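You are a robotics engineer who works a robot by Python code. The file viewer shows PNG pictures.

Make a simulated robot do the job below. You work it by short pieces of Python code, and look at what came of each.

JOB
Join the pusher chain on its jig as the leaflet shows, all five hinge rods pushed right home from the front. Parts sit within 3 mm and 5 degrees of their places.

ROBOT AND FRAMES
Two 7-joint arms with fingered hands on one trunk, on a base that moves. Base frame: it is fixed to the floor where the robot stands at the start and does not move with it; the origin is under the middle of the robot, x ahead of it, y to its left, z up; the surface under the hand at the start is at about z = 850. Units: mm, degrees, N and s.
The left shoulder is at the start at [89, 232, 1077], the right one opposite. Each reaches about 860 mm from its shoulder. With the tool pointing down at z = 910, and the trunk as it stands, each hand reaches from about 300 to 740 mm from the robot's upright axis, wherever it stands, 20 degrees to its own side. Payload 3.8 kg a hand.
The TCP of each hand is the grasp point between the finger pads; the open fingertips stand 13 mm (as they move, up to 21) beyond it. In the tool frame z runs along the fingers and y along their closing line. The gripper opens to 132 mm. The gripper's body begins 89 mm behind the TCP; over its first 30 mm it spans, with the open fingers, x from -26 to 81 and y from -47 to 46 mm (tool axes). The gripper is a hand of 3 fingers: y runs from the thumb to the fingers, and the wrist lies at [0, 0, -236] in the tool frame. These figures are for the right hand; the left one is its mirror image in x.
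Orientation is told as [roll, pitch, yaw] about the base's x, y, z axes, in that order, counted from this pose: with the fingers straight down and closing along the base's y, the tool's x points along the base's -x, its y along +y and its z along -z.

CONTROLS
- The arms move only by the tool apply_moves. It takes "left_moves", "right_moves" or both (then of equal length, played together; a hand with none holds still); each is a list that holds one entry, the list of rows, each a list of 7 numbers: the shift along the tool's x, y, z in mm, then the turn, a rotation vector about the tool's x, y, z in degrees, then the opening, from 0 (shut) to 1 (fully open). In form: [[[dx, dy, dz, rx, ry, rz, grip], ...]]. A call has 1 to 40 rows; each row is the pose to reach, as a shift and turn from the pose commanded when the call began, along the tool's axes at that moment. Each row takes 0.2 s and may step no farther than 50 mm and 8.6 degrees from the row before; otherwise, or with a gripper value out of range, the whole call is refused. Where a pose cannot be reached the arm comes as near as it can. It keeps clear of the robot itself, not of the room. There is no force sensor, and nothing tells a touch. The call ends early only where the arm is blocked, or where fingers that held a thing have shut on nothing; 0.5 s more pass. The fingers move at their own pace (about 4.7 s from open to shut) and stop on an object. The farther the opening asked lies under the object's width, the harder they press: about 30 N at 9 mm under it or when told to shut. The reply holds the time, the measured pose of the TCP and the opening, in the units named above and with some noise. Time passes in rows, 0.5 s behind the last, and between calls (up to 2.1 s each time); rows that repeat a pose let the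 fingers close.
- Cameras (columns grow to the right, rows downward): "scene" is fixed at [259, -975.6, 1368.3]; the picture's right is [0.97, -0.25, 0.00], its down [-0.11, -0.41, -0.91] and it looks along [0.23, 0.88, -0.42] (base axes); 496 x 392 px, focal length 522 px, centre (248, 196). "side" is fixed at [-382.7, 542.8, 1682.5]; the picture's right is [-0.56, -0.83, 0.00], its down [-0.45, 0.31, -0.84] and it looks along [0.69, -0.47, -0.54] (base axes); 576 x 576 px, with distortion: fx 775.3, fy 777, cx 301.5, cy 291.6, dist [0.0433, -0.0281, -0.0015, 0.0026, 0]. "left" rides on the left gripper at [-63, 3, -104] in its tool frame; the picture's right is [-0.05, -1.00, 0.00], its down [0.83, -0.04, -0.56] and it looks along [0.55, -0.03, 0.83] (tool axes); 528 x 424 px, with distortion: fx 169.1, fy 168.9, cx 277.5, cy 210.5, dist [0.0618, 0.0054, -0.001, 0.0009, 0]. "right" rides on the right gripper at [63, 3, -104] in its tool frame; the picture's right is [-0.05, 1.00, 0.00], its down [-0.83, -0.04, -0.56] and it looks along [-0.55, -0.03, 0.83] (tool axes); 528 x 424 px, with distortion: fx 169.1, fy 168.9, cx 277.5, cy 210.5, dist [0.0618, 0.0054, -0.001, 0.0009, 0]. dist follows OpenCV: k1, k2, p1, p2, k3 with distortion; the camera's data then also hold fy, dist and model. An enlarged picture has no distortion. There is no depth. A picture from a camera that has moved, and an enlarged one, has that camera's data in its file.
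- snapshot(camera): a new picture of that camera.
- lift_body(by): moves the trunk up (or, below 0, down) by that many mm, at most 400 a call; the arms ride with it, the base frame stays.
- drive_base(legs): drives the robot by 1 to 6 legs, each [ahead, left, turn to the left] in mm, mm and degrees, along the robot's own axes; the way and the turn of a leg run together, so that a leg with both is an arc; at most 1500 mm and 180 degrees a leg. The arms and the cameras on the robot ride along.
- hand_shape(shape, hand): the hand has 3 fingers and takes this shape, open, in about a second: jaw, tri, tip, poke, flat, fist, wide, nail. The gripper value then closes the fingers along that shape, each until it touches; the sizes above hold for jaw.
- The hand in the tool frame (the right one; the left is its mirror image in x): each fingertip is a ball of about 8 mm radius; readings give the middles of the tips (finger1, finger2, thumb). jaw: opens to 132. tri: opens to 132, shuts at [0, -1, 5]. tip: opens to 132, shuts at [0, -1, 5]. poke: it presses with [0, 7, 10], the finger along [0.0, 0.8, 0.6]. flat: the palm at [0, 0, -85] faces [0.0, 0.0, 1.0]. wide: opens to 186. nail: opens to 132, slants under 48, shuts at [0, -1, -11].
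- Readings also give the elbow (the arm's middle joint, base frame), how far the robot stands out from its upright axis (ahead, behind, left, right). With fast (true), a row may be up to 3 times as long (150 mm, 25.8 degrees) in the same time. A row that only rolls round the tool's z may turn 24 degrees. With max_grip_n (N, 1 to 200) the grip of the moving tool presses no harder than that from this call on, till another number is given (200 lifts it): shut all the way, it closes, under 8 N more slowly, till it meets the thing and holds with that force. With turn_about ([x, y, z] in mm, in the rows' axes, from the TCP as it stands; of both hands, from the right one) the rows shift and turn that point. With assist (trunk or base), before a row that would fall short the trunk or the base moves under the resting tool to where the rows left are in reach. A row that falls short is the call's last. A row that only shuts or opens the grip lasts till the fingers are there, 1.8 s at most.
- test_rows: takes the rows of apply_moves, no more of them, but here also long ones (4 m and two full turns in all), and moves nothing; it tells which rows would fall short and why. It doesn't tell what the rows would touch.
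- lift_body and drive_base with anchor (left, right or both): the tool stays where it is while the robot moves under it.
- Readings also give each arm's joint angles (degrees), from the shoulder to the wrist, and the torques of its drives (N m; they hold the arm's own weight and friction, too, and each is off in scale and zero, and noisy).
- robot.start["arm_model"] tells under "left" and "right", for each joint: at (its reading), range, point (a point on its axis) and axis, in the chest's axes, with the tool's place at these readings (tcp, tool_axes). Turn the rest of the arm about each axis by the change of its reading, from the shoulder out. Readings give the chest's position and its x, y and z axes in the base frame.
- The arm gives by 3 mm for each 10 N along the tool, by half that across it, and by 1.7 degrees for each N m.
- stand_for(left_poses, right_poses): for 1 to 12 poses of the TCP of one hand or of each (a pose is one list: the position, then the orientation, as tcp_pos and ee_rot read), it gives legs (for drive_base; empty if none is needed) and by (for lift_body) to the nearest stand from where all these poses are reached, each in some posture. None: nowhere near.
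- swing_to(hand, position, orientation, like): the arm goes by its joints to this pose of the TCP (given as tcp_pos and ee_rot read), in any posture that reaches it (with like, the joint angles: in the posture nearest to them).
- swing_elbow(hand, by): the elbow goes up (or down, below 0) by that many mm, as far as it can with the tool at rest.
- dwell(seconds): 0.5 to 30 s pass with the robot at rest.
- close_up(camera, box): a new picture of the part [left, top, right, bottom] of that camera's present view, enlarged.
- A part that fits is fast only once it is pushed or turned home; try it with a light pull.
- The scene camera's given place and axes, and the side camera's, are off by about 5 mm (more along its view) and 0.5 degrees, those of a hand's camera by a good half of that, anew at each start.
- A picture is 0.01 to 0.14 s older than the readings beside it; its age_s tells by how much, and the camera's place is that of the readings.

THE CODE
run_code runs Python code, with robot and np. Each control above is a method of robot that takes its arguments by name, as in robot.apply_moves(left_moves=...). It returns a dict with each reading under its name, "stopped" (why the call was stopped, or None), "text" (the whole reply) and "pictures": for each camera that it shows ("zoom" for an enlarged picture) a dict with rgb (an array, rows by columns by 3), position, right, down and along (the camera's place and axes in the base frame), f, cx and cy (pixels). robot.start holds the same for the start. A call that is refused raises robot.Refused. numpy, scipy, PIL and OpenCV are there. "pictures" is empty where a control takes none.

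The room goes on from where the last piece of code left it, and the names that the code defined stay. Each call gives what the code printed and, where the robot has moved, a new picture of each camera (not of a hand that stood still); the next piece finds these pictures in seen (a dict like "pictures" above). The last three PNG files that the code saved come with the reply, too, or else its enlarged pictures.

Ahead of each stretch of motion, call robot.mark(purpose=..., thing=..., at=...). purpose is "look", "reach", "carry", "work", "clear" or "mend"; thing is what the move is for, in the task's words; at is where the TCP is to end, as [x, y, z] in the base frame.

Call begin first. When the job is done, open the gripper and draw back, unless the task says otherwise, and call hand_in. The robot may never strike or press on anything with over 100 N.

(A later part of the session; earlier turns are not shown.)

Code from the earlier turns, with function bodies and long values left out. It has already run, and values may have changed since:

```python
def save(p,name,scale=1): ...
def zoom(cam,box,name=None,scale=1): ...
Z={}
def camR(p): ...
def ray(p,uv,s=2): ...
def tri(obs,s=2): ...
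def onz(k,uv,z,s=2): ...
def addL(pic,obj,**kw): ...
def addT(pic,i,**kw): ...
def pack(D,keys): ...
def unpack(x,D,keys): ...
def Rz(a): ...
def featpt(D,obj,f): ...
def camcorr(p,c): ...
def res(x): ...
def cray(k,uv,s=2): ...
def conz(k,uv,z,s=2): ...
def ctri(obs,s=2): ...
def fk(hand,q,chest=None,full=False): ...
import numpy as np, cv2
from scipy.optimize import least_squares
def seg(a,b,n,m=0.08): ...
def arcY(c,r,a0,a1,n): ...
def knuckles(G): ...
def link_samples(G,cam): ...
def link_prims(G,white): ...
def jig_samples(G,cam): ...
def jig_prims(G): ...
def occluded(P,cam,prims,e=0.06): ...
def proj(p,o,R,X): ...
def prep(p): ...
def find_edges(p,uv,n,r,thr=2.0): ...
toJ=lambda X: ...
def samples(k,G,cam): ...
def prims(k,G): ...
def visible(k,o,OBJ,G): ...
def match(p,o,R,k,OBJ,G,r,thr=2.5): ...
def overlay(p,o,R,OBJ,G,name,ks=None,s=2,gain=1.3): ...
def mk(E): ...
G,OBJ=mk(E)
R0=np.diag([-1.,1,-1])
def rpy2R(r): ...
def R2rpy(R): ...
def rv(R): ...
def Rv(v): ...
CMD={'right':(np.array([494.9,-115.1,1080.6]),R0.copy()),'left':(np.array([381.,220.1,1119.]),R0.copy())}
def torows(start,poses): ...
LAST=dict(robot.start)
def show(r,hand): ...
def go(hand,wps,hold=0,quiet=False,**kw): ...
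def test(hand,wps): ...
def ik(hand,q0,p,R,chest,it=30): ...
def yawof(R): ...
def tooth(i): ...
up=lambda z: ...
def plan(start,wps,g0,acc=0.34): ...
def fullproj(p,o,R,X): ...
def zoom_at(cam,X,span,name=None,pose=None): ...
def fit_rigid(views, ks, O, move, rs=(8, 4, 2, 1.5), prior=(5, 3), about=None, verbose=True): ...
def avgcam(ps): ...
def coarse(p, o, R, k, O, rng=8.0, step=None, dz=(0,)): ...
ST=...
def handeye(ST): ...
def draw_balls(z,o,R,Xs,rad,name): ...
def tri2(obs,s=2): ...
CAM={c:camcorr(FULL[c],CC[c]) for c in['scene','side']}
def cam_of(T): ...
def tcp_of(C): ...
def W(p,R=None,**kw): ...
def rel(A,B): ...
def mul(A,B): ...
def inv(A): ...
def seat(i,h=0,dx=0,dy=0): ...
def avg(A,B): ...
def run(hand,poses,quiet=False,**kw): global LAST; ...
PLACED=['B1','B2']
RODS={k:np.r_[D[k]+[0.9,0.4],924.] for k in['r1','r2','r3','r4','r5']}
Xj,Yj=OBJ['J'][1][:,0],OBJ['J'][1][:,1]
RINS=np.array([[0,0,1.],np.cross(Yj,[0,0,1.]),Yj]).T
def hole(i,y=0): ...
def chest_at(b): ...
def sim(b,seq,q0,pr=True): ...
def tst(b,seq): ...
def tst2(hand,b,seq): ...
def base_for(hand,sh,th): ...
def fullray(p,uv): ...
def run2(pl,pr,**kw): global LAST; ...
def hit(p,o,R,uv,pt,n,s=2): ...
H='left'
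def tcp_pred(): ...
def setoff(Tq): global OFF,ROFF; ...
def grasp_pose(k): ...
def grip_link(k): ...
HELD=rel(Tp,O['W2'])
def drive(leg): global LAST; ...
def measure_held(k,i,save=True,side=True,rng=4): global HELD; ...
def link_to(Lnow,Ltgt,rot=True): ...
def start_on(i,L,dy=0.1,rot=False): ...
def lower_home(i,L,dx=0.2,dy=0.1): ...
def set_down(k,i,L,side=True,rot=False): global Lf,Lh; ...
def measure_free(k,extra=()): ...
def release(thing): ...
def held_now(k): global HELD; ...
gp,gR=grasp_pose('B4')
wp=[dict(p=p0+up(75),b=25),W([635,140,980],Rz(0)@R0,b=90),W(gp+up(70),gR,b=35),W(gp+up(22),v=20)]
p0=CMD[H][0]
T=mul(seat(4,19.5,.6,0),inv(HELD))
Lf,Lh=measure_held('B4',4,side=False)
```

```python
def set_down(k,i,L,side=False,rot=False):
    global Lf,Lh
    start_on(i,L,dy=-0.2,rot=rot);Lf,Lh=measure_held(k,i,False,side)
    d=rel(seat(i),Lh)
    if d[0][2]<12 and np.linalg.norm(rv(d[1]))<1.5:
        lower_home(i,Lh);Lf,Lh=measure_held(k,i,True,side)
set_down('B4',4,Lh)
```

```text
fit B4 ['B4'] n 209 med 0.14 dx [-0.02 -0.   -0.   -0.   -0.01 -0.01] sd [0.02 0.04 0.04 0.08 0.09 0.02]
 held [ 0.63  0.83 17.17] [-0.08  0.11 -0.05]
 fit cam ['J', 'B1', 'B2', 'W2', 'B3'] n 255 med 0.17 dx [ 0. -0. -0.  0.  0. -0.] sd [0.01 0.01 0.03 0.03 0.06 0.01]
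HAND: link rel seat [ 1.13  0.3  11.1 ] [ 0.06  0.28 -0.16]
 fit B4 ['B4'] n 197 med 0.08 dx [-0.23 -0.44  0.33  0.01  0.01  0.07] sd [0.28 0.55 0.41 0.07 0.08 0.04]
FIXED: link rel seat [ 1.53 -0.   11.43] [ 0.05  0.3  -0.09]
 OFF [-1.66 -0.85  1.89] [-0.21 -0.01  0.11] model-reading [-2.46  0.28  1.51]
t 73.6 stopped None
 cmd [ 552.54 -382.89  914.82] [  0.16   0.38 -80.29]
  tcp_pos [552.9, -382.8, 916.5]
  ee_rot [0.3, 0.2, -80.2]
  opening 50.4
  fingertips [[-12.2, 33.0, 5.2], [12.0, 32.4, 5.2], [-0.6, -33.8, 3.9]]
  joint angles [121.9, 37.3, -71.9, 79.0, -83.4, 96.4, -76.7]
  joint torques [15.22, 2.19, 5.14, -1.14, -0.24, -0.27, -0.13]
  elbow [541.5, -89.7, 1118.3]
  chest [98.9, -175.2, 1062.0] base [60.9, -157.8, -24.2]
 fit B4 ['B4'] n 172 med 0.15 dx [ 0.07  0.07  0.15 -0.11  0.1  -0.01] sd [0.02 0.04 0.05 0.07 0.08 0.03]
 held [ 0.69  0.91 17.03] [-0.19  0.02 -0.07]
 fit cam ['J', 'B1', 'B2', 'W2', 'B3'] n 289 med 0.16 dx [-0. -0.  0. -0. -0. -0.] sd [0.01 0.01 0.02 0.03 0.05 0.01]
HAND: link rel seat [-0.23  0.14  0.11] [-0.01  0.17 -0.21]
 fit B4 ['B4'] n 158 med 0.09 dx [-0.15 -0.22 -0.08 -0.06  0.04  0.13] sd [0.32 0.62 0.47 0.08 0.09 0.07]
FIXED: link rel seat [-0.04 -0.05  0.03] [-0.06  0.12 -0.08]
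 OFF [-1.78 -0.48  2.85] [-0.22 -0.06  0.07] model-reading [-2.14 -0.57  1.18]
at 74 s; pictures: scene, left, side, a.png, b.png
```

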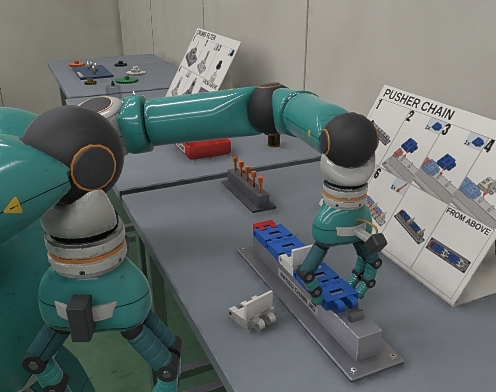

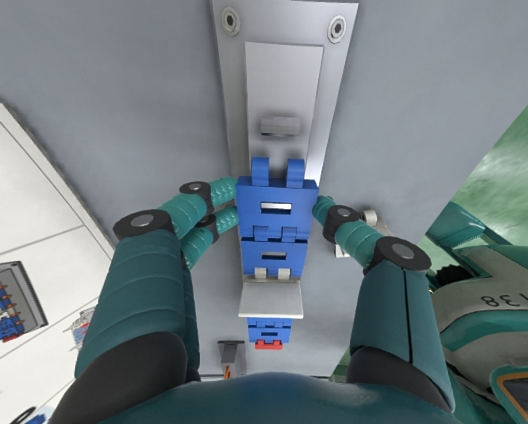

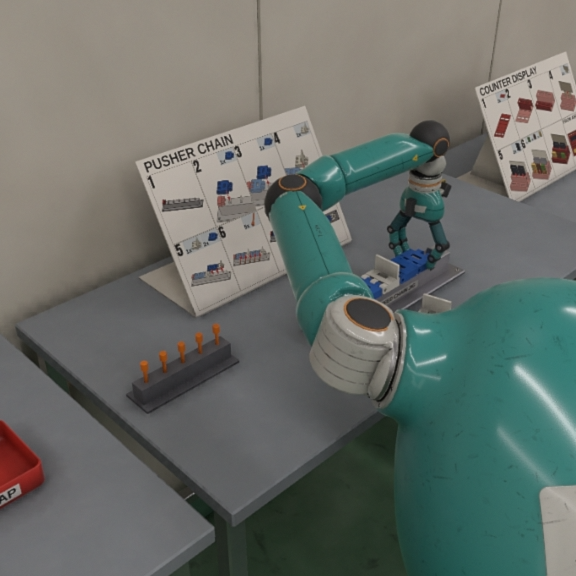

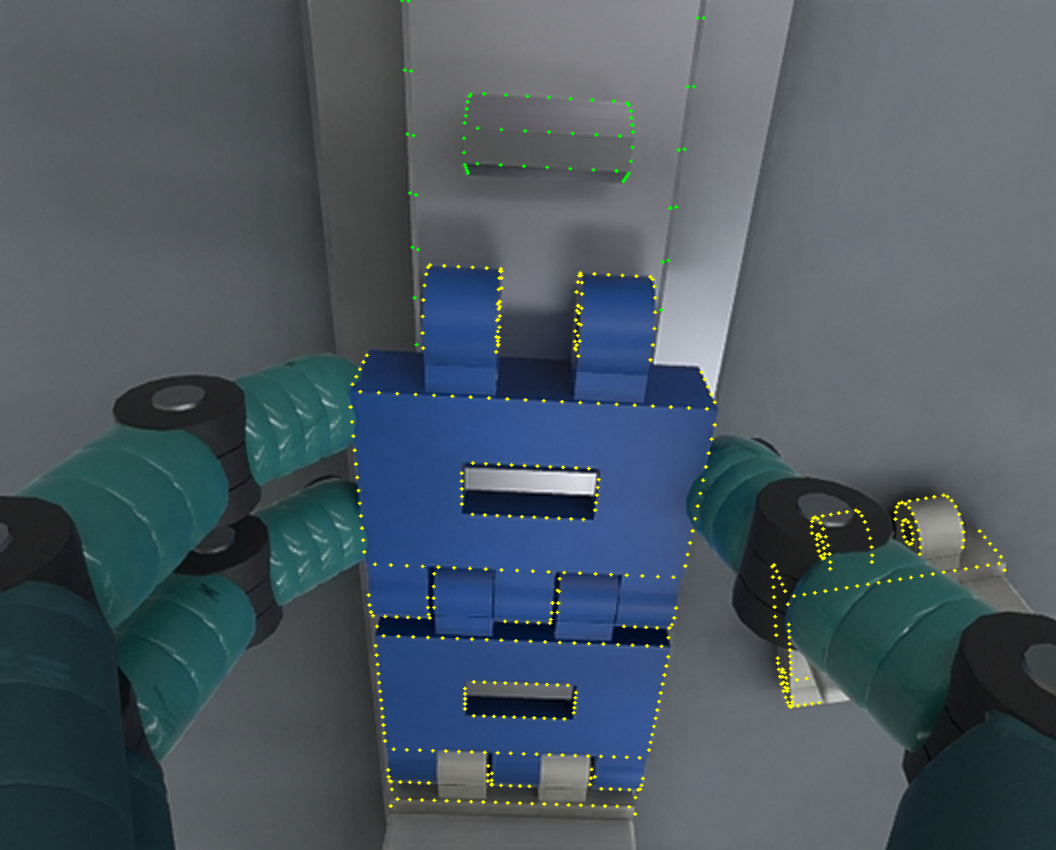

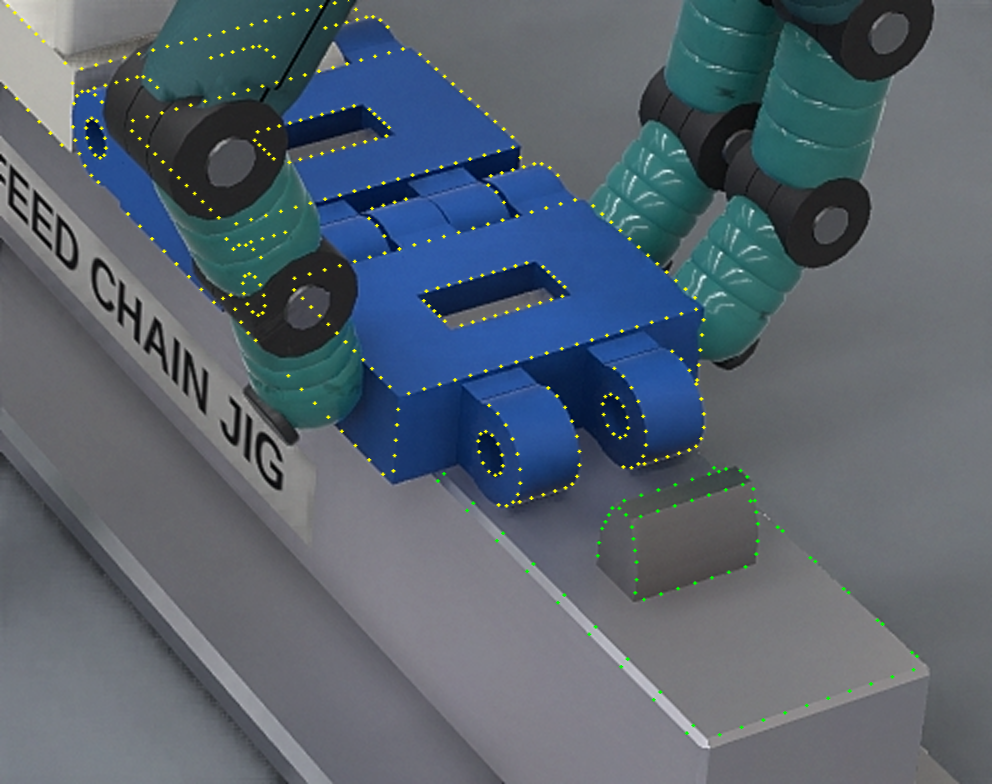

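```python
OBJ['B4']=seat(4,0,-.1,.1);PLACED.append('B4')
C=ST[1]['cmd'];T1=(C[0]+C[1]@[0,-2.5,1.4],C[1])
for nm,uv,x in[('f2 mid',(914,78),-21),('f2 mid edge',(965,78),-21),('f2 dist',(870,282),-20),('th mid',(148,108),-10),('th dist',(201,298),-9)]:
    print(nm,T1[1].T@(hit(Z['scene_h1'],*CAM['scene'],uv,T1[0]+T1[1]@[x,0,0],T1[1][:,0])-T1[0]))
gp,gR=grasp_pose('W1');print(toJ(gp))
for x in(-21,21): print(toJ(gp+gR@[x,67,-36]))
```

```text
f2 mid [-21.    56.41 -47.79]
f2 mid edge [-21.    64.59 -46.99]
f2 dist [-20.    53.27 -13.5 ]
th mid [-10.   -58.86 -48.96]
th dist [ -9.   -48.68 -15.95]
[ 128.77 -101.77  -33.9 ]
[131.38 -31.6    2.1 ]
[ 90.87 -42.66   2.1 ]
at 74 s; pictures: none, as the robot has not moved
```

```python
p0,Rc=CMD[H];robot.mark(purpose='clear',thing='fourth blue link',at=(p0+up(50)).tolist())
r=run(H,[(p0,Rc,68/132)],quiet=True);assert r[H+'_opening']>63
OFF=np.array([-2.2,-0.5,2.0]);ROFF=Rv([-.2,.1,.12])
robot.mark(purpose='reach',thing='second white pusher link',at=gp.tolist())
r=go(H,[dict(p=p0+up(56),b=28),W(np.r_[gp[:2],974]-Yj*2,gR,b=25),W(gp+up(46),v=20)])
measure_free('W1',[seat(4,8)[0]])
```

```text
t 77.3 stopped None
 cmd [ 441.16 -329.63  910.64] [  0.18   0.14 -64.92]
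  tcp_pos [441.4, -329.5, 909.1]
  ee_rot [-0.2, 0.1, -64.9]
  opening 67.4
  fingertips [[-12.1, 42.1, 4.5], [11.3, 41.8, 6.3], [-0.2, -43.0, 3.8]]
  joint angles [121.3, 43.9, -71.1, 108.7, -79.4, 93.1, -38.1]
  joint torques [14.14, 2.27, 6.13, -1.47, -0.03, -0.06, -0.17]
  elbow [551.7, -50.3, 1125.6]
  chest [99.8, -176.0, 1063.1] base [60.9, -157.8, -24.2]
 fit cam ['B1', 'B2', 'B3', 'B4', 'W1', 'W2', 'J'] n 365 med 0.18 dx [ 0.02 -0.02  0.11  0.09  0.   -0.01] sd [0.01 0.02 0.02 0.03 0.02 0.02]
 OFF [-1.03  0.27  0.81] [-0.14  0.19  0.13] model-reading [-1.27  0.14  2.35]
at 77 s; pictures: scene, left, side, a.png
```

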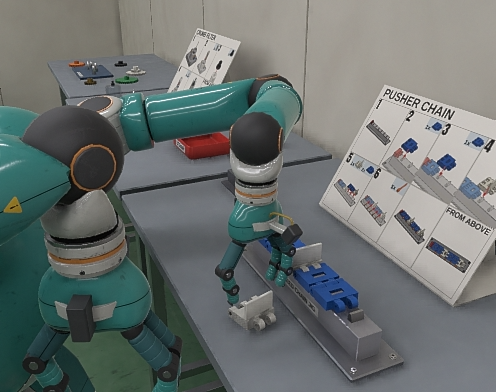

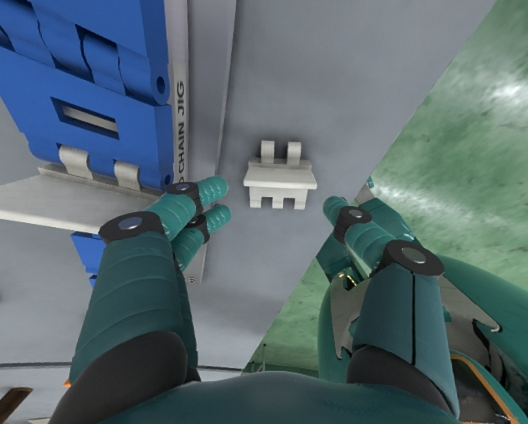

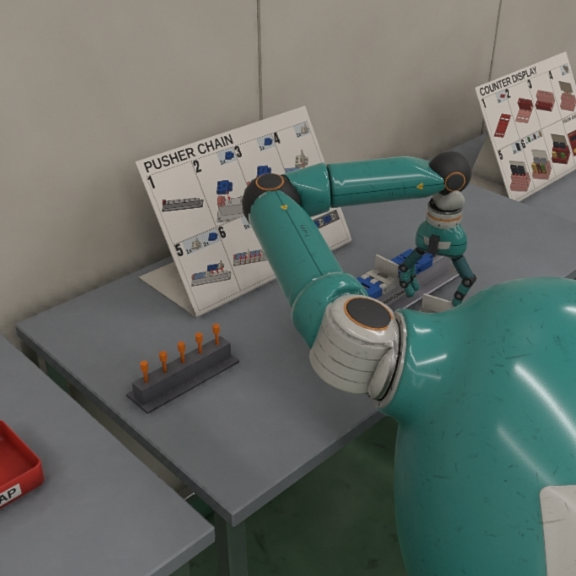

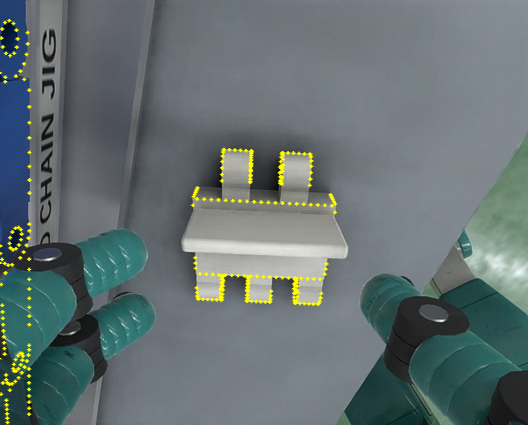

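```python
grip_link('W1');held_now('W1')
p0=CMD[H][0];OFF=np.array([-1.9,-0.6,1.8]);ROFF=Rv([-.2,.05,.12])
T=mul(seat(5,19.5,.6,0),inv(HELD))
robot.mark(purpose='carry',thing='second white pusher link',at=mul(seat(5),inv(HELD))[0].tolist())
r=go(H,[dict(p=p0+up(100),b=28),W(np.r_[T[0][:2],958],T[1],b=22),W(T[0],v=12)],quiet=True)
Lf,Lh=measure_held('W1',5,side=True)
```

```text
opening 50.0 [[-12.0, 34.3, 4.5], [11.6, 33.3, 5.5], [-0.6, -32.1, 4.4]] [439.7, -332.6, 865.6] [ 439.99 -330.4   865.84]
 fit W1 ['W1'] n 156 med 0.16 dx [ 0.7   1.93  0.67 -0.06 -0.09  0.22] sd [0.03 0.04 0.06 0.09 0.09 0.02]
 held [ 1.45  1.25 15.53] [ 0.06 -0.09  0.22]
 fit W1 ['W1'] n 156 med 0.18 dx [ 0.    0.01  0.04 -0.07 -0.18 -0.02] sd [0.02 0.04 0.06 0.08 0.08 0.02]
 held [ 1.46  1.26 15.49] [ 0.23 -0.2   0.2 ]
 fit cam ['J', 'B1', 'B2', 'W2', 'B3', 'B4'] n 281 med 0.28 dx [ 0.01 -0.    0.01  0.   -0.01  0.01] sd [0.04 0.04 0.07 0.04 0.07 0.02]
HAND: link rel seat [-0.93  1.84 21.12] [0.31 0.01 0.02]
 fit W1 ['W1'] n 301 med 0.10 dx [-0.24  0.11 -0.3  -0.15 -0.03  0.07] sd [0.02 0.04 0.02 0.07 0.05 0.05]
FIXED: link rel seat [-1.08  1.61 20.83] [ 0.31 -0.14  0.09]
 OFF [-0.39  1.17  3.38] [-0.06 -0.07  0.16] model-reading [-2.44 -0.67  2.05]
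at 83 s; pictures: scene, left, side, a.png, b.png
```

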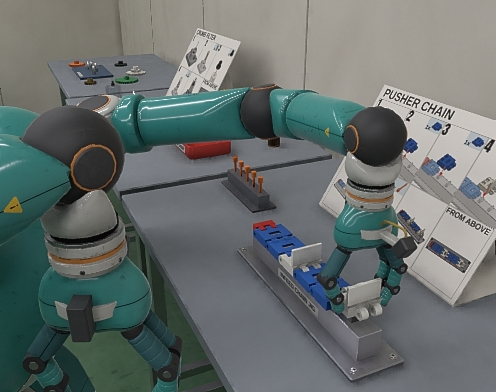

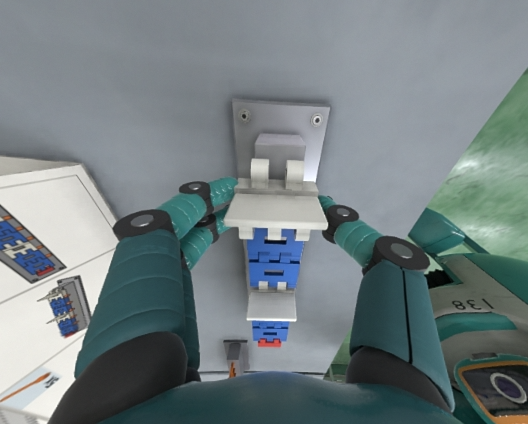

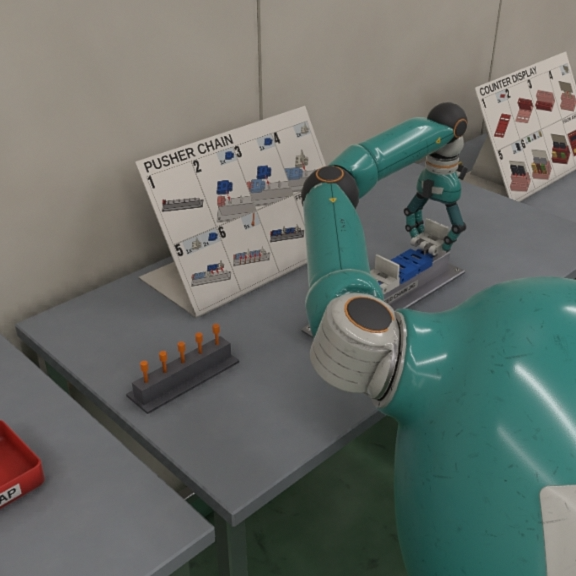

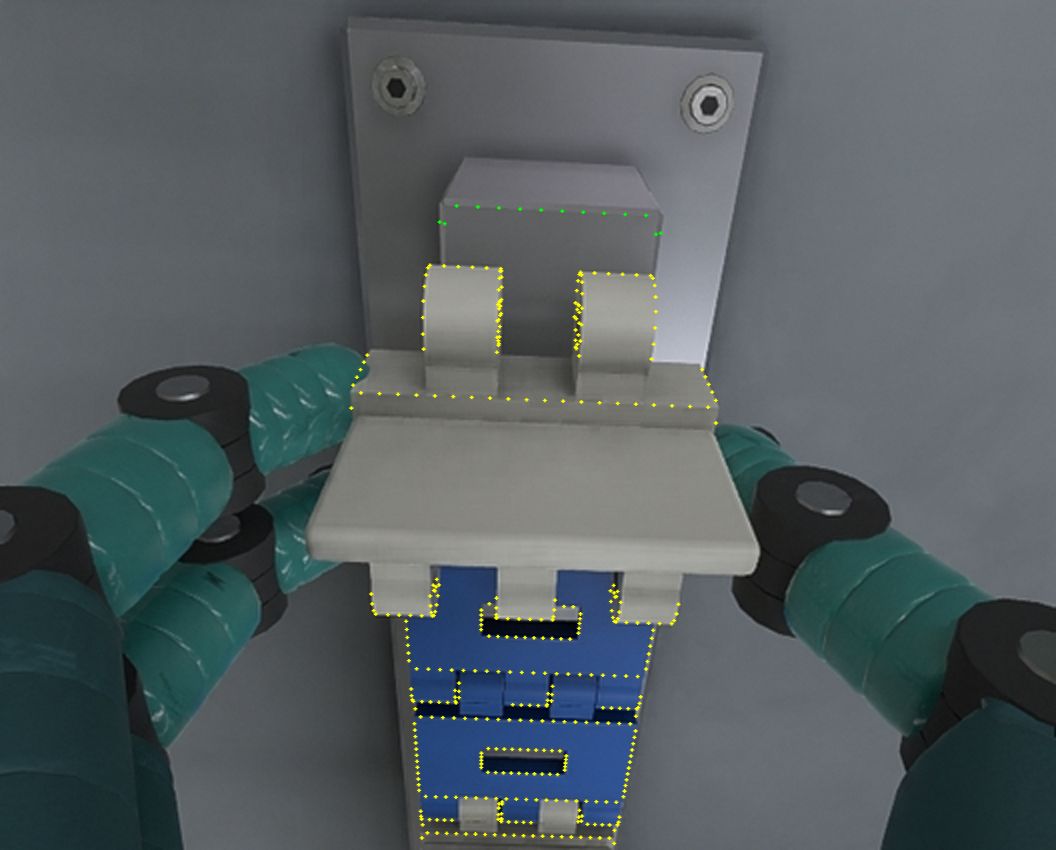

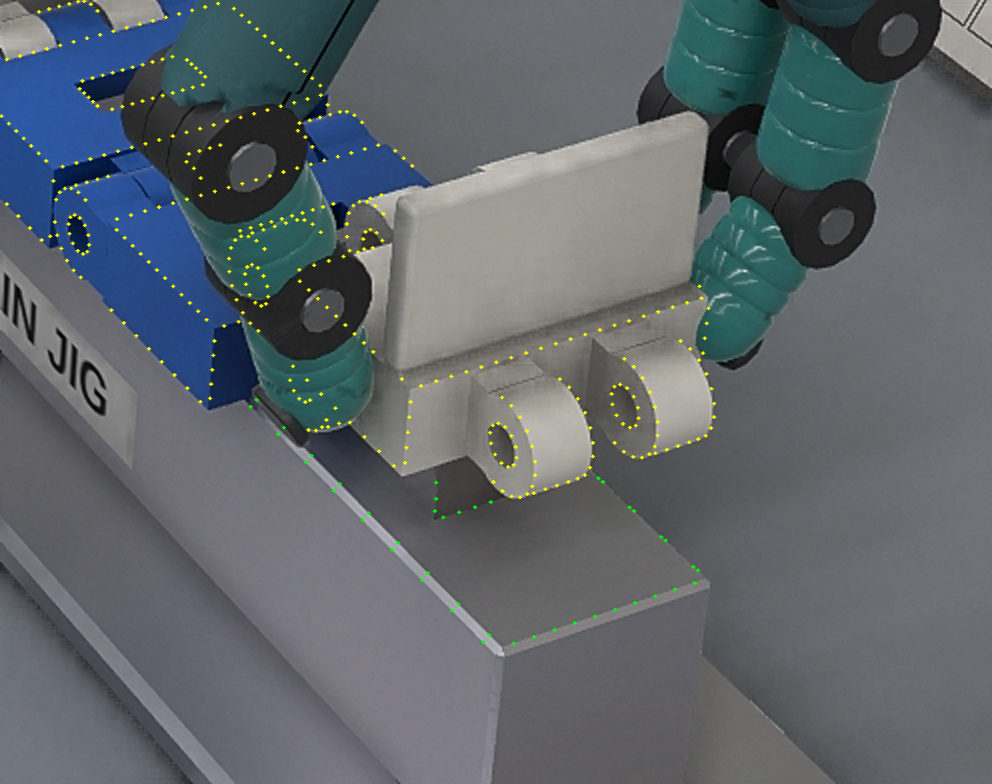

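```python
L=avg(Lf,Lh)
p1,_=link_to(L,seat(5,16.8,0.3,0.1),False);p2,_=link_to(L,seat(5,11.3,0.3,0.1),False)
go(H,[dict(p=p1,v=2.5),dict(p=p2,v=1.8)],quiet=True)
Lf,Lh=measure_held('W1',5,False,True)
d=rel(seat(5),Lh)
if d[0][2]<12 and np.linalg.norm(rv(d[1]))<1.5:
    lower_home(5,avg(Lf,Lh));Lf,Lh=measure_held('W1',5,True,True)
```

```text
fit W1 ['W1'] n 156 med 0.19 dx [ 0.12 -0.05  0.08  0.02 -0.07 -0.07] sd [0.02 0.05 0.07 0.08 0.08 0.02]
 held [ 1.39  1.37 15.41] [ 0.3  -0.19  0.13]
 fit cam ['J', 'B1', 'B2', 'W2', 'B3', 'B4'] n 325 med 0.32 dx [-0.02 -0.   -0.01  0.01 -0.02 -0.02] sd [0.03 0.03 0.06 0.03 0.06 0.03]
HAND: link rel seat [ 1.74 -0.72 10.49] [ 0.53 -0.11  0.31]
 fit W1 ['W1'] n 277 med 0.11 dx [-0.69  0.05 -0.36  0.26  0.13 -0.32] sd [0.02 0.03 0.02 0.05 0.06 0.04]
FIXED: link rel seat [ 1.57 -1.39 10.13] [ 0.44  0.16 -0.01]
 OFF [-1.23 -0.26  2.35] [-0.17 -0.24  0.52] model-reading [-2.16 -0.96  2.04]
t 85.1 stopped None
 cmd [ 560.66 -433.57  912.78] [  0.02   0.28 -80.41]
  tcp_pos [561.3, -434.5, 914.3]
  ee_rot [0.2, 0.1, -80.2]
  opening 49.6
  fingertips [[-12.0, 34.3, 4.5], [11.6, 33.3, 5.5], [-0.6, -32.1, 4.4]]
  joint angles [124.0, 27.1, -73.0, 62.4, -84.9, 96.1, -83.0]
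  joint torques [15.46, 1.98, 4.97, -0.48, -0.06, -0.5, -0.19]
  elbow [516.1, -138.5, 1117.2]
  chest [99.5, -175.6, 1063.5] base [60.9, -157.8, -24.2]
 fit W1 ['W1'] n 118 med 0.16 dx [-0.11  0.18  0.32  0.16  0.43 -0.04] sd [0.03 0.04 0.06 0.07 0.09 0.03]
 held [ 1.59  1.29 15.1 ] [-0.1   0.04  0.1 ]
 fit cam ['J', 'B1', 'B2', 'W2', 'B3', 'B4'] n 349 med 0.33 dx [-0.02 -0.01  0.01  0.   -0.03 -0.02] sd [0.03 0.03 0.05 0.03 0.07 0.03]
HAND: link rel seat [0.53 0.48 0.38] [0.18 0.1  0.27]
 fit W1 ['W1'] n 209 med 0.09 dx [-0.66  0.14 -0.42  0.03  0.09 -0.24] sd [0.03 0.04 0.02 0.06 0.06 0.04]
FIXED: link rel seat [ 0.28 -0.15 -0.04] [0.1  0.14 0.03]
 OFF [-1.05 -0.67  3.23] [-0.18 -0.29  0.51] model-reading [-1.69  0.26  1.71]
at 85 s; pictures: scene, left, side, a.png, b.png
```

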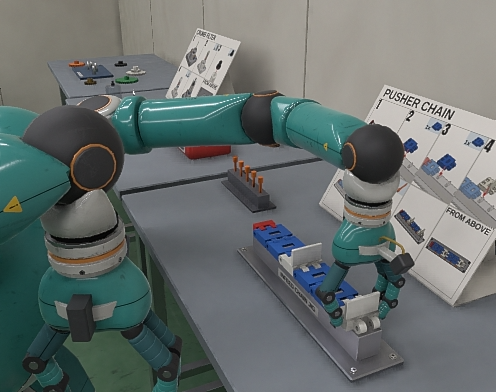

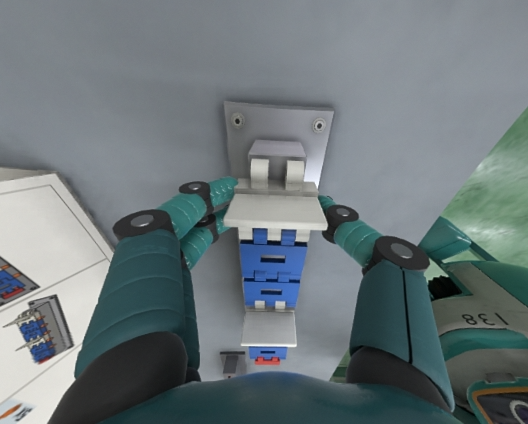

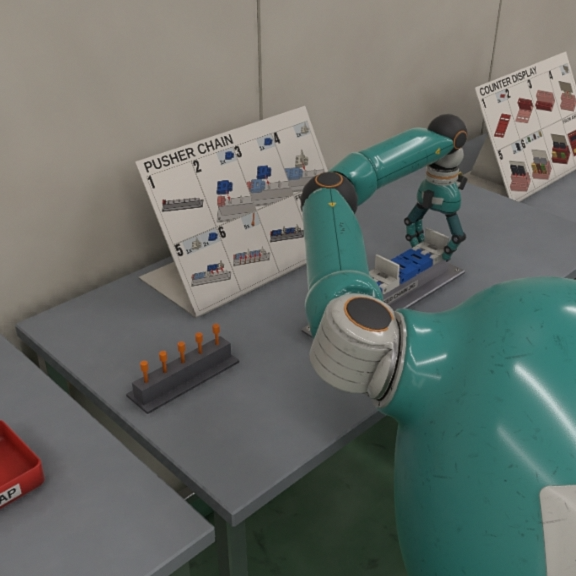

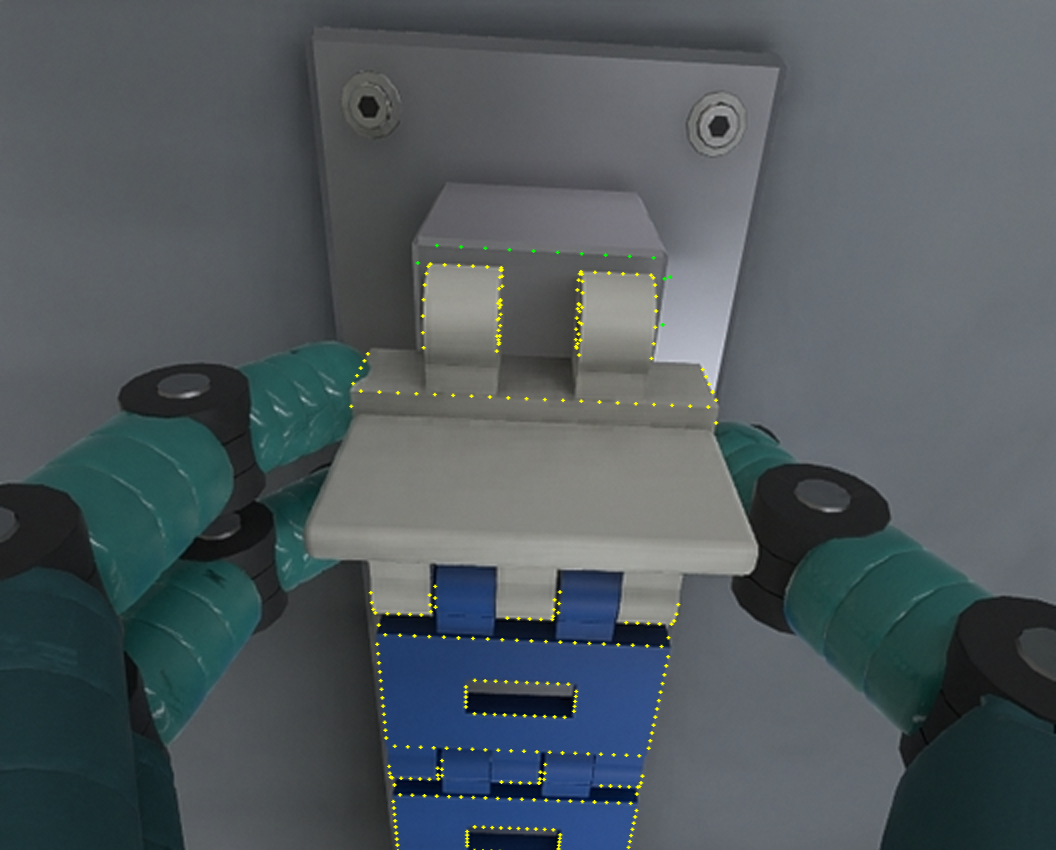

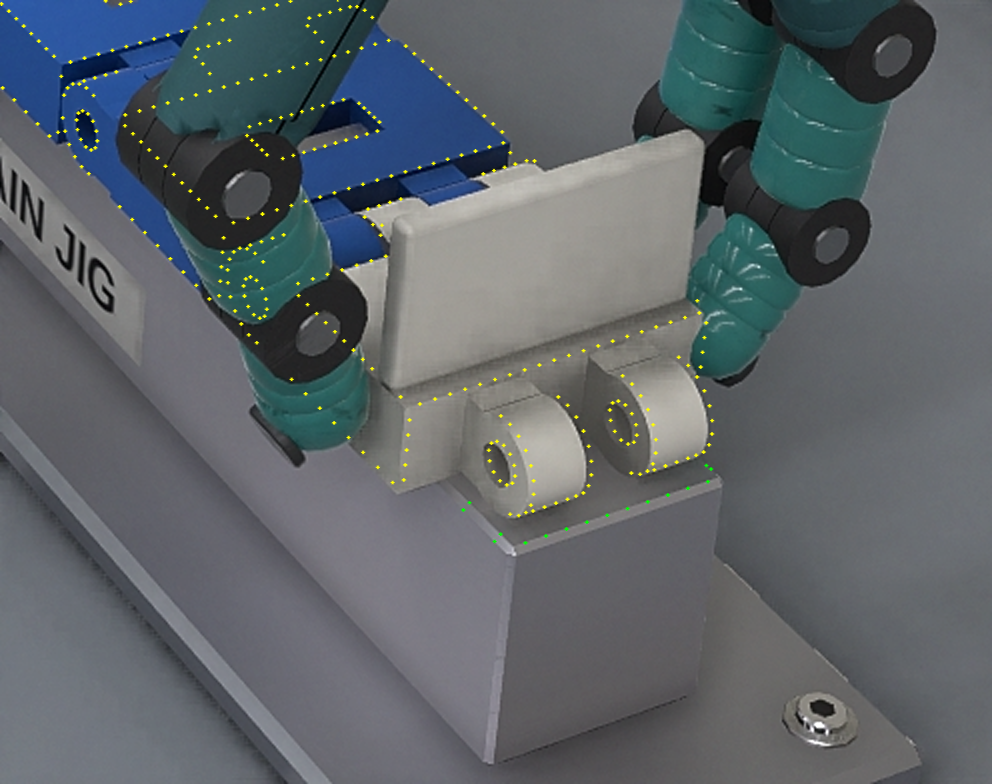

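```python
OBJ['W1']=seat(5,0,.2,-.1);PLACED.append('W1')
G.update(rh=6.,lh=14.,rs=3.,ls=53.,lt=3.,rt=1.5,rf=0.8)
def arcZ(r,z,n,a0=0,a1=360):
    a=np.radians(np.linspace(a0,a1,n,endpoint=False));return np.c_[r*np.cos(a),r*np.sin(a),np.full(n,z),-np.sin(a),np.cos(a),np.zeros(n)]
def rod_samples(G,cam):
    S=[];a0=np.arctan2(cam[1],cam[0]);d=np.hypot(cam[0],cam[1])
    for r,z0,z1,n in((G['rh'],-G['lh']+1,-1,8),(G['rs'],0,G['ls']-G['lt'],36)):
        da=np.arccos(min(1,r/d))
        for a in(a0+da,a0-da): S.append(seg((r*np.cos(a),r*np.sin(a),z0),(r*np.cos(a),r*np.sin(a),z1),n,.02))
    S+=[arcZ(G['rh']-.25,-G['lh']+.25,24),arcZ(G['rh']-.25,-.25,24),arcZ(G['rt'],G['ls'],10)]
    return np.vstack(S)
def samples(k,G,cam): return jig_samples(G,cam) if k=='J' else rod_samples(G,cam) if k[0]=='r' else np.zeros((0,6)) if k=='H' else link_samples(G,cam)
def prims(k,G):
    if k[0]=='r': return [('cy',(0,0),G['rh']-.3,-G['lh']+.3,-.3),('cy',(0,0),G['rs'],-1,G['ls']-G['lt']),('cy',(0,0),G['rt'],0,G['ls'])]
    if k=='H': return [('box',(-90,-13,0),(90,13,HZ))]
    return jig_prims(G) if k=='J' else link_prims(G,k[0]=='W')
def visible(k,o,OBJ,G):
    t,R=OBJ[k];S=samples(k,G,R.T@(o-t));X=S[:,:3]@R.T+t;T=S[:,3:]@R.T;v=np.ones(len(X),bool)
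    if len(X)==0: return X,T,v
    for j,(tj,Rj) in OBJ.items():
        ax=[0,2,1] if j[0]=='r' else [0,1,2]
        v&=~occluded(((X-tj)@Rj)[:,ax],(Rj.T@(o-tj))[ax],prims(j,G),0.06 if j==k else -0.7)
    return X,T,v
a=ctri([('side_rods',(881,443)),('scene_rods',(525,511))]);print('hole',a)
HZ=a[0][2]-850.44
OBJ['H']=(np.r_[RODS['r3'][:2],850.44],OBJ['J'][1])
for k in RODS: OBJ[k]=(RODS[k]-up(14),R0.copy())
V=[(zoom_at('side',RODS['r3']-up(20),170),*CAM['side']),(Z['scene_rods'],*CAM['scene']),(Z['side_rods'],*CAM['side'])]
def fit_geom(V,ks,O,names,r=2.5):
    M=[]
    for p,o,R in V:
        for k in ks:
            idx,e,n,w=match(p,o,R,k,O,G,r)
            if len(idx)>5: M.append((p,o,R,k,idx,e,n,w))
    def f(x):
        g={**G,**dict(zip(names,x))}
        return np.concatenate([((proj(p,o,R,samples(k,g,O[k][1].T@(o-O[k][0]))[idx,:3]@O[k][1].T+O[k][0])-e)*n).sum(1)*w/.4 for p,o,R,k,idx,e,n,w in M])
    s=least_squares(f,[G[q] for q in names],loss='cauchy');G.update(zip(names,s.x));print(dict(zip(names,np.round(s.x,2))))
for it in range(2):
    for k in RODS: OBJ[k]=fit_rigid(V,[k],OBJ,k,rs=(4,2),prior=(2,1),verbose=False)
    fit_geom(V,list(RODS),OBJ,['rh','lh','rs'])
for k in RODS: print(k,OBJ[k][0],toJ(OBJ[k][0]),np.degrees(OBJ[k][1][:2,2]))
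overlay(*V[0],OBJ,G,'a.png')
```

```text
hole (array([560.4,  56. , 886.5]), [0.19, 0.19])
{'rh': np.float64(5.95), 'lh': np.float64(13.92), 'rs': np.float64(2.92)}
{'rh': np.float64(5.92), 'lh': np.float64(13.8), 'rs': np.float64(2.92)}
r1 [560.21  56.03 910.58] [-230.69   84.28   10.03] [ 0.27 -0.2 ]
r2 [554.3   91.53 910.57] [-266.68   84.58   10.02] [ 0.05 -0.05]
r3 [548.41 127.05 910.54] [-302.67   84.9    10.  ] [ 0.2  -0.22]
r4 [542.59 162.52 910.54] [-338.62   85.29    9.99] [ 0.27 -0.19]
r5 [536.59 198.08 910.58] [-374.68   85.51   10.04] [ 0.3  -0.14]
at 85 s; pictures: a.png
```

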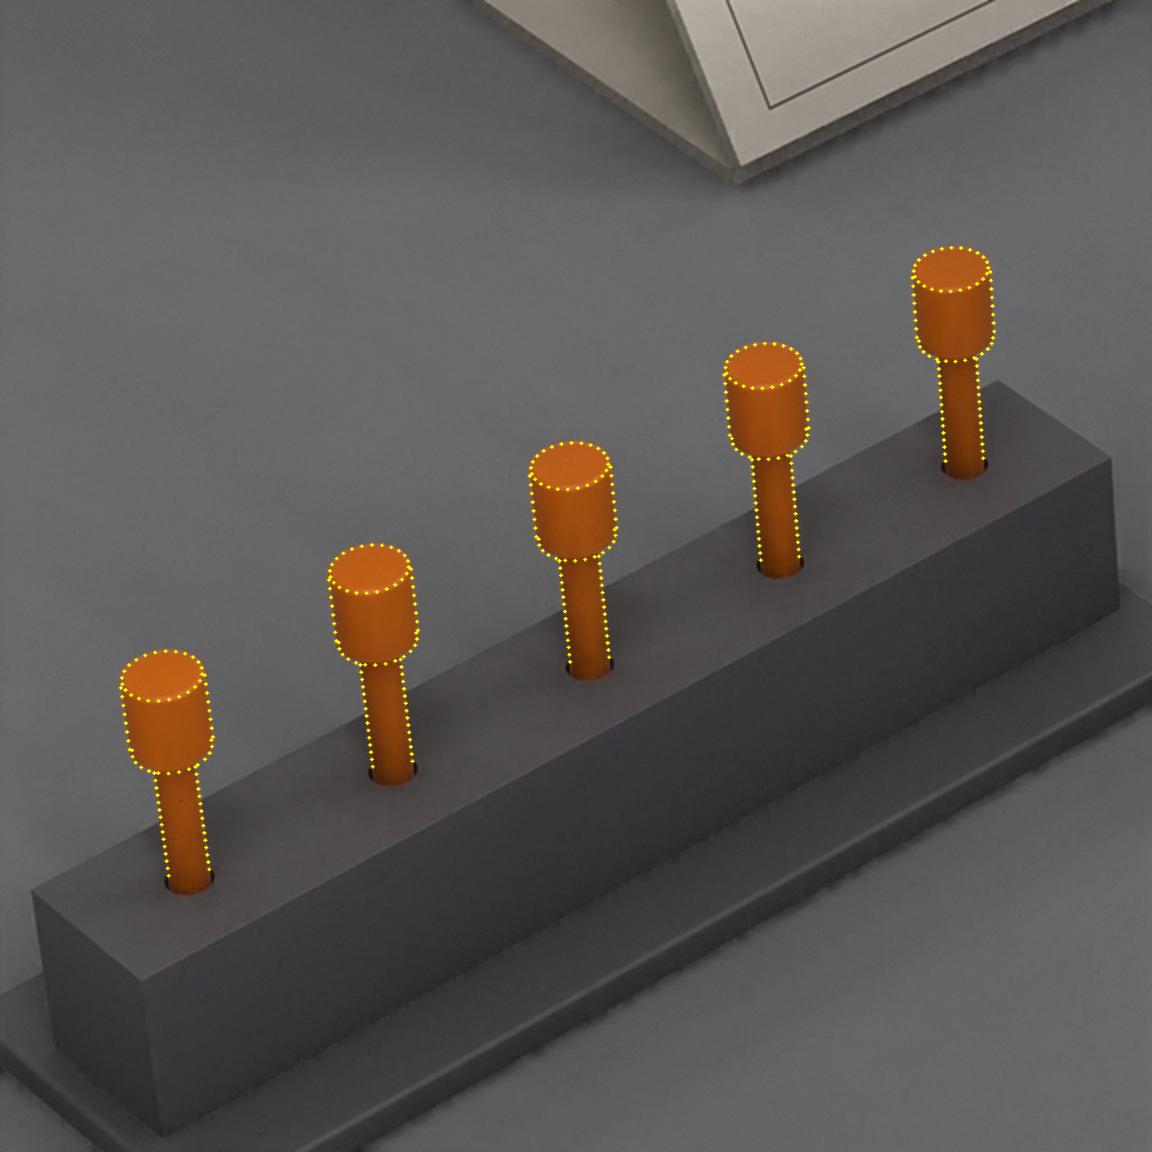

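```python
RI=RINS@Rz(180);RP=Rz(-60)@R0
print(R2rpy(RI),RI)
def cyc():
    s=[]
    for i in(0,2,4):
        t=OBJ['r%d'%(i+1)][0]
        s+=[('',t+up(13),RP),('',t+up(60),RP),('',hole(i,-80),RI),('',hole(i,-5),RI),('',hole(i,-50)+up(10),RI)]
    return s
for sh in[(-40,20),(-20,-20),(0,-50),(0,20),(20,-20)]:
    for th in(-24,-10):
        b=base_for('left',sh,th)
        bb=np.array(LAST['robot x, y, heading'])-[1.8,2.4,-.2];Bn=(np.r_[bb[:2],0],Rz(bb[2]));B=(np.r_[b[:2],0],Rz(b[2]))
        ps=[(*mul(Bn,rel(B,(p,R))),0.) for n,p,R in cyc()]
        t=robot.test_rows(left_moves=[torows(CMD[H],ps)])['text'].split('\n')[0]
        d=[np.linalg.norm(p-R[:,2]*236-np.r_[sh,1077]) for n,p,R in cyc()]
        print(sh,th,np.round(b),round(min(d)),round(max(d)),t[:150],flush=True)
```

```text
solution.py:74: UserWarning: Gimbal lock detected. Setting third angle to zero since it is not possible to uniquely determine all angles.
[  9.93 -90.     0.  ] [[ 0.   -0.17  0.99]
 [-0.    0.99  0.17]
 [-1.   -0.    0.  ]]
(-40, 20) -24 [-216. -156.  -24.] 402 617 every row is in reach
(-40, 20) -10 [-168. -193.  -10.] 402 617 every row is in reach
(-20, -20) -24 [-196. -196.  -24.] 363 612 every row is in reach
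(-20, -20) -10 [-148. -233.  -10.] 363 612 every row is in reach
(0, -50) -24 [-176. -226.  -24.] 332 605 left hand would fall short: row 6 (row 6: joint 3, 5 at its end (1 is at the shoulder); short by 293.0 mm and 87.0 degrees; another posture of the arm
(0, -50) -10 [-128. -263.  -10.] 332 605 every row is in reach
(0, 20) -24 [-176. -156.  -24.] 382 581 every row is in reach
(0, 20) -10 [-128. -193.  -10.] 382 581 every row is in reach
(20, -20) -24 [-156. -196.  -24.] 342 576 every row is in reach
(20, -20) -10 [-108. -233.  -10.] 342 576 every row is in reach
at 85 s; pictures: scene, side
```

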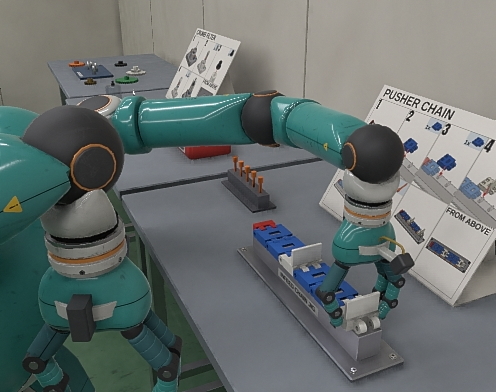

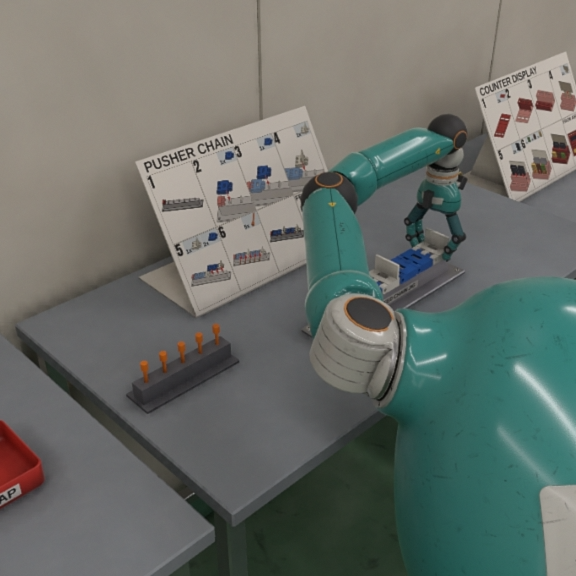

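```python
import warnings;warnings.filterwarnings('ignore')
b2=base_for('left',(0,15),-18);ch2=chest_at(b2);print(b2)
def ik_sw(hand,q0,p,R,chest,ez):
    def f(q):
        T,RT,pts=fk(hand,q,chest,True);return np.r_[T-p,rv(R.T@RT)*4,(pts[3][2]-ez)*.2,(q-q0)*.01]
    s=least_squares(f,q0,max_nfev=40);return s.x,np.linalg.norm(s.fun[:6])
for i in(0,4):
    q=np.array(LAST['left_joint angles'],float);t=OBJ['r%d'%(i+1)][0]
    q,e=ik('left',q,t+up(60),RP,ch2,100);print('pick',np.round(q),round(e,1))
    for p,R,g in plan((t+up(60),RP),[dict(p=hole(i,-75),R=RI)],0,acc=5):
        q,e=ik('left',q,p,R,ch2);print('   ',np.round(q),round(e,1),np.round(fk('left',q,ch2,True)[2][3]))
    for y in(-75,-5):
      qq=q.copy()
      for ez in(1200,1150,1100,1050,1000,950,900,850):
        qq,e=ik_sw('left',qq,hole(i,y),RI,ch2,ez);print(i,y,ez,np.round(qq),round(e,1),np.round(fk('left',qq,ch2,True)[2][3]))
```

```text
[-156.34 -178.14  -18.  ]
pick [ 117.   76.  -73.   56.  -84.  103. -124.] 0.0
    [ 115.   80.  -71.   66.  -83.   98. -116.] 0.0 [ 275.  177. 1138.]
    [ 113.   85.  -70.   79.  -83.   90. -105.] 0.0 [ 259.  203. 1138.]
    [111.  89. -69.  90. -86.  82. -93.] 0.0 [ 244.  221. 1138.]
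    [109.  92. -69. 100. -91.  75. -81.] 0.0 [ 233.  234. 1138.]
    [107.  94. -69. 110. -99.  70. -68.] 0.0 [ 227.  241. 1137.]
    [ 106.   94.  -69.  118. -109.   68.  -54.] 0.0 [ 226.  242. 1134.]
    [ 104.   92.  -69.  124. -121.   69.  -39.] 0.0 [ 233.  238. 1127.]
    [ 101.   88.  -69.  130. -133.   75.  -25.] 0.0 [ 246.  226. 1115.]
    [ 100.   83.  -70.  134. -145.   83.  -14.] 0.0 [ 265.  205. 1097.]
    [  98.   75.  -72.  135. -156.   93.   -6.] 0.0 [ 285.  176. 1073.]
    [ 102.   68.  -80.  135. -164.  102.    4.] 0.0 [ 304.  137. 1066.]
    [ 116.   59. -101.  132. -164.  109.   23.] 0.0 [ 319.   74. 1104.]
    [ 126.   47. -115.  128. -158.  115.   41.] 0.0 [ 320.   -2. 1132.]
    [ 136.   30. -128.  121. -142.  115.   62.] 0.0 [ 293.  -95. 1163.]
    [ 138.   22. -132.  116. -135.  115.   70.] 0.0 [ 273. -137. 1163.]
0 -75 1200 [ 150.    8. -146.  115. -120.   98.   83.] 0.0 [ 205. -203. 1200.]
0 -75 1150 [ 135.   25. -128.  116. -139.  118.   66.] 0.0 [ 285. -122. 1150.]
0 -75 1100 [ 123.   33. -116.  116. -155.  126.   51.] 0.0 [ 311.  -75. 1100.]
0 -75 1050 [ 113.   37. -104.  117. -170.  130.   36.] 0.0 [ 320.  -41. 1050.]
0 -75 1000 [ 102.   38.  -93.  117. -186.  131.   21.] 0.0 [ 317.  -16. 1000.]
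0 -75 950 [  92.   38.  -82.  117. -200.  128.    7.] 0.0 [305.   3. 950.]
0 -75 900 [  81.   35.  -71.  117. -213.  123.   -5.] 0.0 [282.  15. 900.]
0 -75 850 [  71.   30.  -60.  116. -224.  115.  -16.] 0.0 [247.  18. 850.]
0 -5 1200 [ 150.    8. -156.  108. -124.   86.   82.] 0.1 [ 211. -199. 1199.]
0 -5 1150 [ 133.   32. -131.  109. -148.  109.   59.] 0.0 [ 299.  -86. 1150.]
0 -5 1100 [ 122.   39. -116.  109. -162.  115.   45.] 0.0 [ 320.  -36. 1100.]
0 -5 1050 [ 111.   43. -102.  110. -176.  118.   31.] 0.0 [ 325.   -2. 1050.]
0 -5 1000 [ 100.   44.  -89.  110. -188.  117.   18.] 0.0 [ 319.   21. 1000.]
0 -5 950 [  89.   43.  -76.  110. -200.  114.    6.] 0.0 [305.  35. 950.]
0 -5 900 [  79.   39.  -63.  109. -211.  110.   -5.] 0.0 [281.  41. 900.]
0 -5 850 [  69.   33.  -50.  109. -221.  102.  -15.] 0.0 [247.  36. 850.]
pick [ 113.   89.  -74.   53.  -83.  102. -140.] 0.0
    [ 112.   92.  -73.   63.  -81.   98. -132.] 0.0 [ 233.  233. 1143.]
    [ 110.   96.  -73.   76.  -79.   90. -120.] 0.0 [ 216.  249. 1145.]
    [ 109.   99.  -72.   87.  -80.   82. -108.] 0.0 [ 204.  258. 1147.]
    [109. 100. -72.  97. -84.  75. -95.] 0.0 [ 198.  263. 1148.]
    [108. 100. -72. 106. -90.  70. -82.] 0.0 [ 199.  262. 1147.]
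    [ 108.   98.  -71.  113. -100.   67.  -67.] 0.0 [ 207.  257. 1144.]
    [ 107.   94.  -71.  119. -111.   67.  -51.] 0.0 [ 223.  244. 1137.]
    [ 106.   89.  -71.  123. -122.   71.  -37.] 0.0 [ 246.  223. 1126.]
    [ 106.   81.  -72.  126. -133.   78.  -24.] 0.0 [ 272.  192. 1111.]
    [ 106.   72.  -73.  126. -143.   86.  -14.] 0.0 [ 296.  152. 1093.]
    [ 106.   63.  -75.  124. -152.   94.   -7.] 0.0 [ 314.  105. 1074.]
    [ 106.   53.  -78.  119. -159.  101.   -1.] 0.0 [ 324.   53. 1055.]
    [ 109.   44.  -83.  112. -164.  106.    6.] 0.0 [ 325.   -1. 1050.]
    [ 114.   34.  -91.  103. -164.  109.   15.] 0.0 [ 317.  -59. 1058.]
    [ 116.   24.  -96.   91. -164.  110.   21.] 0.0 [ 298. -114. 1055.]
    [ 117.   13.  -99.   76. -164.  110.   25.] 0.0 [ 269. -165. 1043.]
    [ 117.    6. -101.   65. -164.  109.   27.] 0.0 [ 245. -194. 1032.]
4 -75 1200 [ 146.  -14. -152.   66. -102.   80.   53.] 4.7 [ 134. -274. 1130.]
4 -75 1150 [ 146.  -15. -152.   65. -102.   81.   52.] 1.7 [ 134. -275. 1125.]
4 -75 1100 [ 134.   -2. -129.   65. -129.   97.   44.] 0.0 [ 202. -237. 1100.]
4 -75 1050 [ 121.    5. -107.   65. -156.  107.   31.] 0.0 [ 239. -203. 1050.]
4 -75 1000 [ 110.    7.  -91.   65. -178.  110.   19.] 0.0 [ 248. -182. 1000.]
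4 -75 950 [ 100.    6.  -75.   65. -199.  108.    6.] 0.0 [ 239. -170.  950.]
4 -75 900 [  89.    1.  -58.   65. -221.  102.   -5.] 0.0 [ 210. -167.  900.]
4 -75 850 [  76.  -13.  -30.   64. -253.   84.  -17.] 0.0 [ 135. -186.  850.]
4 -5 1200 [ 140.   -9. -156.   59. -107.   74.   49.] 6.5 [ 171. -257. 1113.]
4 -5 1150 [ 139.  -10. -157.   57. -106.   75.   49.] 3.3 [ 171. -258. 1107.]
4 -5 1100 [ 137.   -8. -152.   55. -111.   78.   47.] 0.0 [ 181. -252. 1100.]
4 -5 1050 [ 121.    7. -112.   56. -154.   95.   31.] 0.0 [ 247. -194. 1050.]
4 -5 1000 [ 110.    9.  -90.   56. -179.   99.   18.] 0.0 [ 257. -171. 1000.]
4 -5 950 [  99.    7.  -70.   56. -201.   96.    6.] 0.0 [ 246. -161.  950.]
4 -5 900 [  88.    0.  -46.   55. -227.   88.   -6.] 0.0 [ 211. -166.  900.]
4 -5 850 [  79.  -17.  -11.   55. -264.   69.  -15.] 1.0 [ 137. -200.  866.]
at 85 s; pictures: none, as the robot has not moved
```

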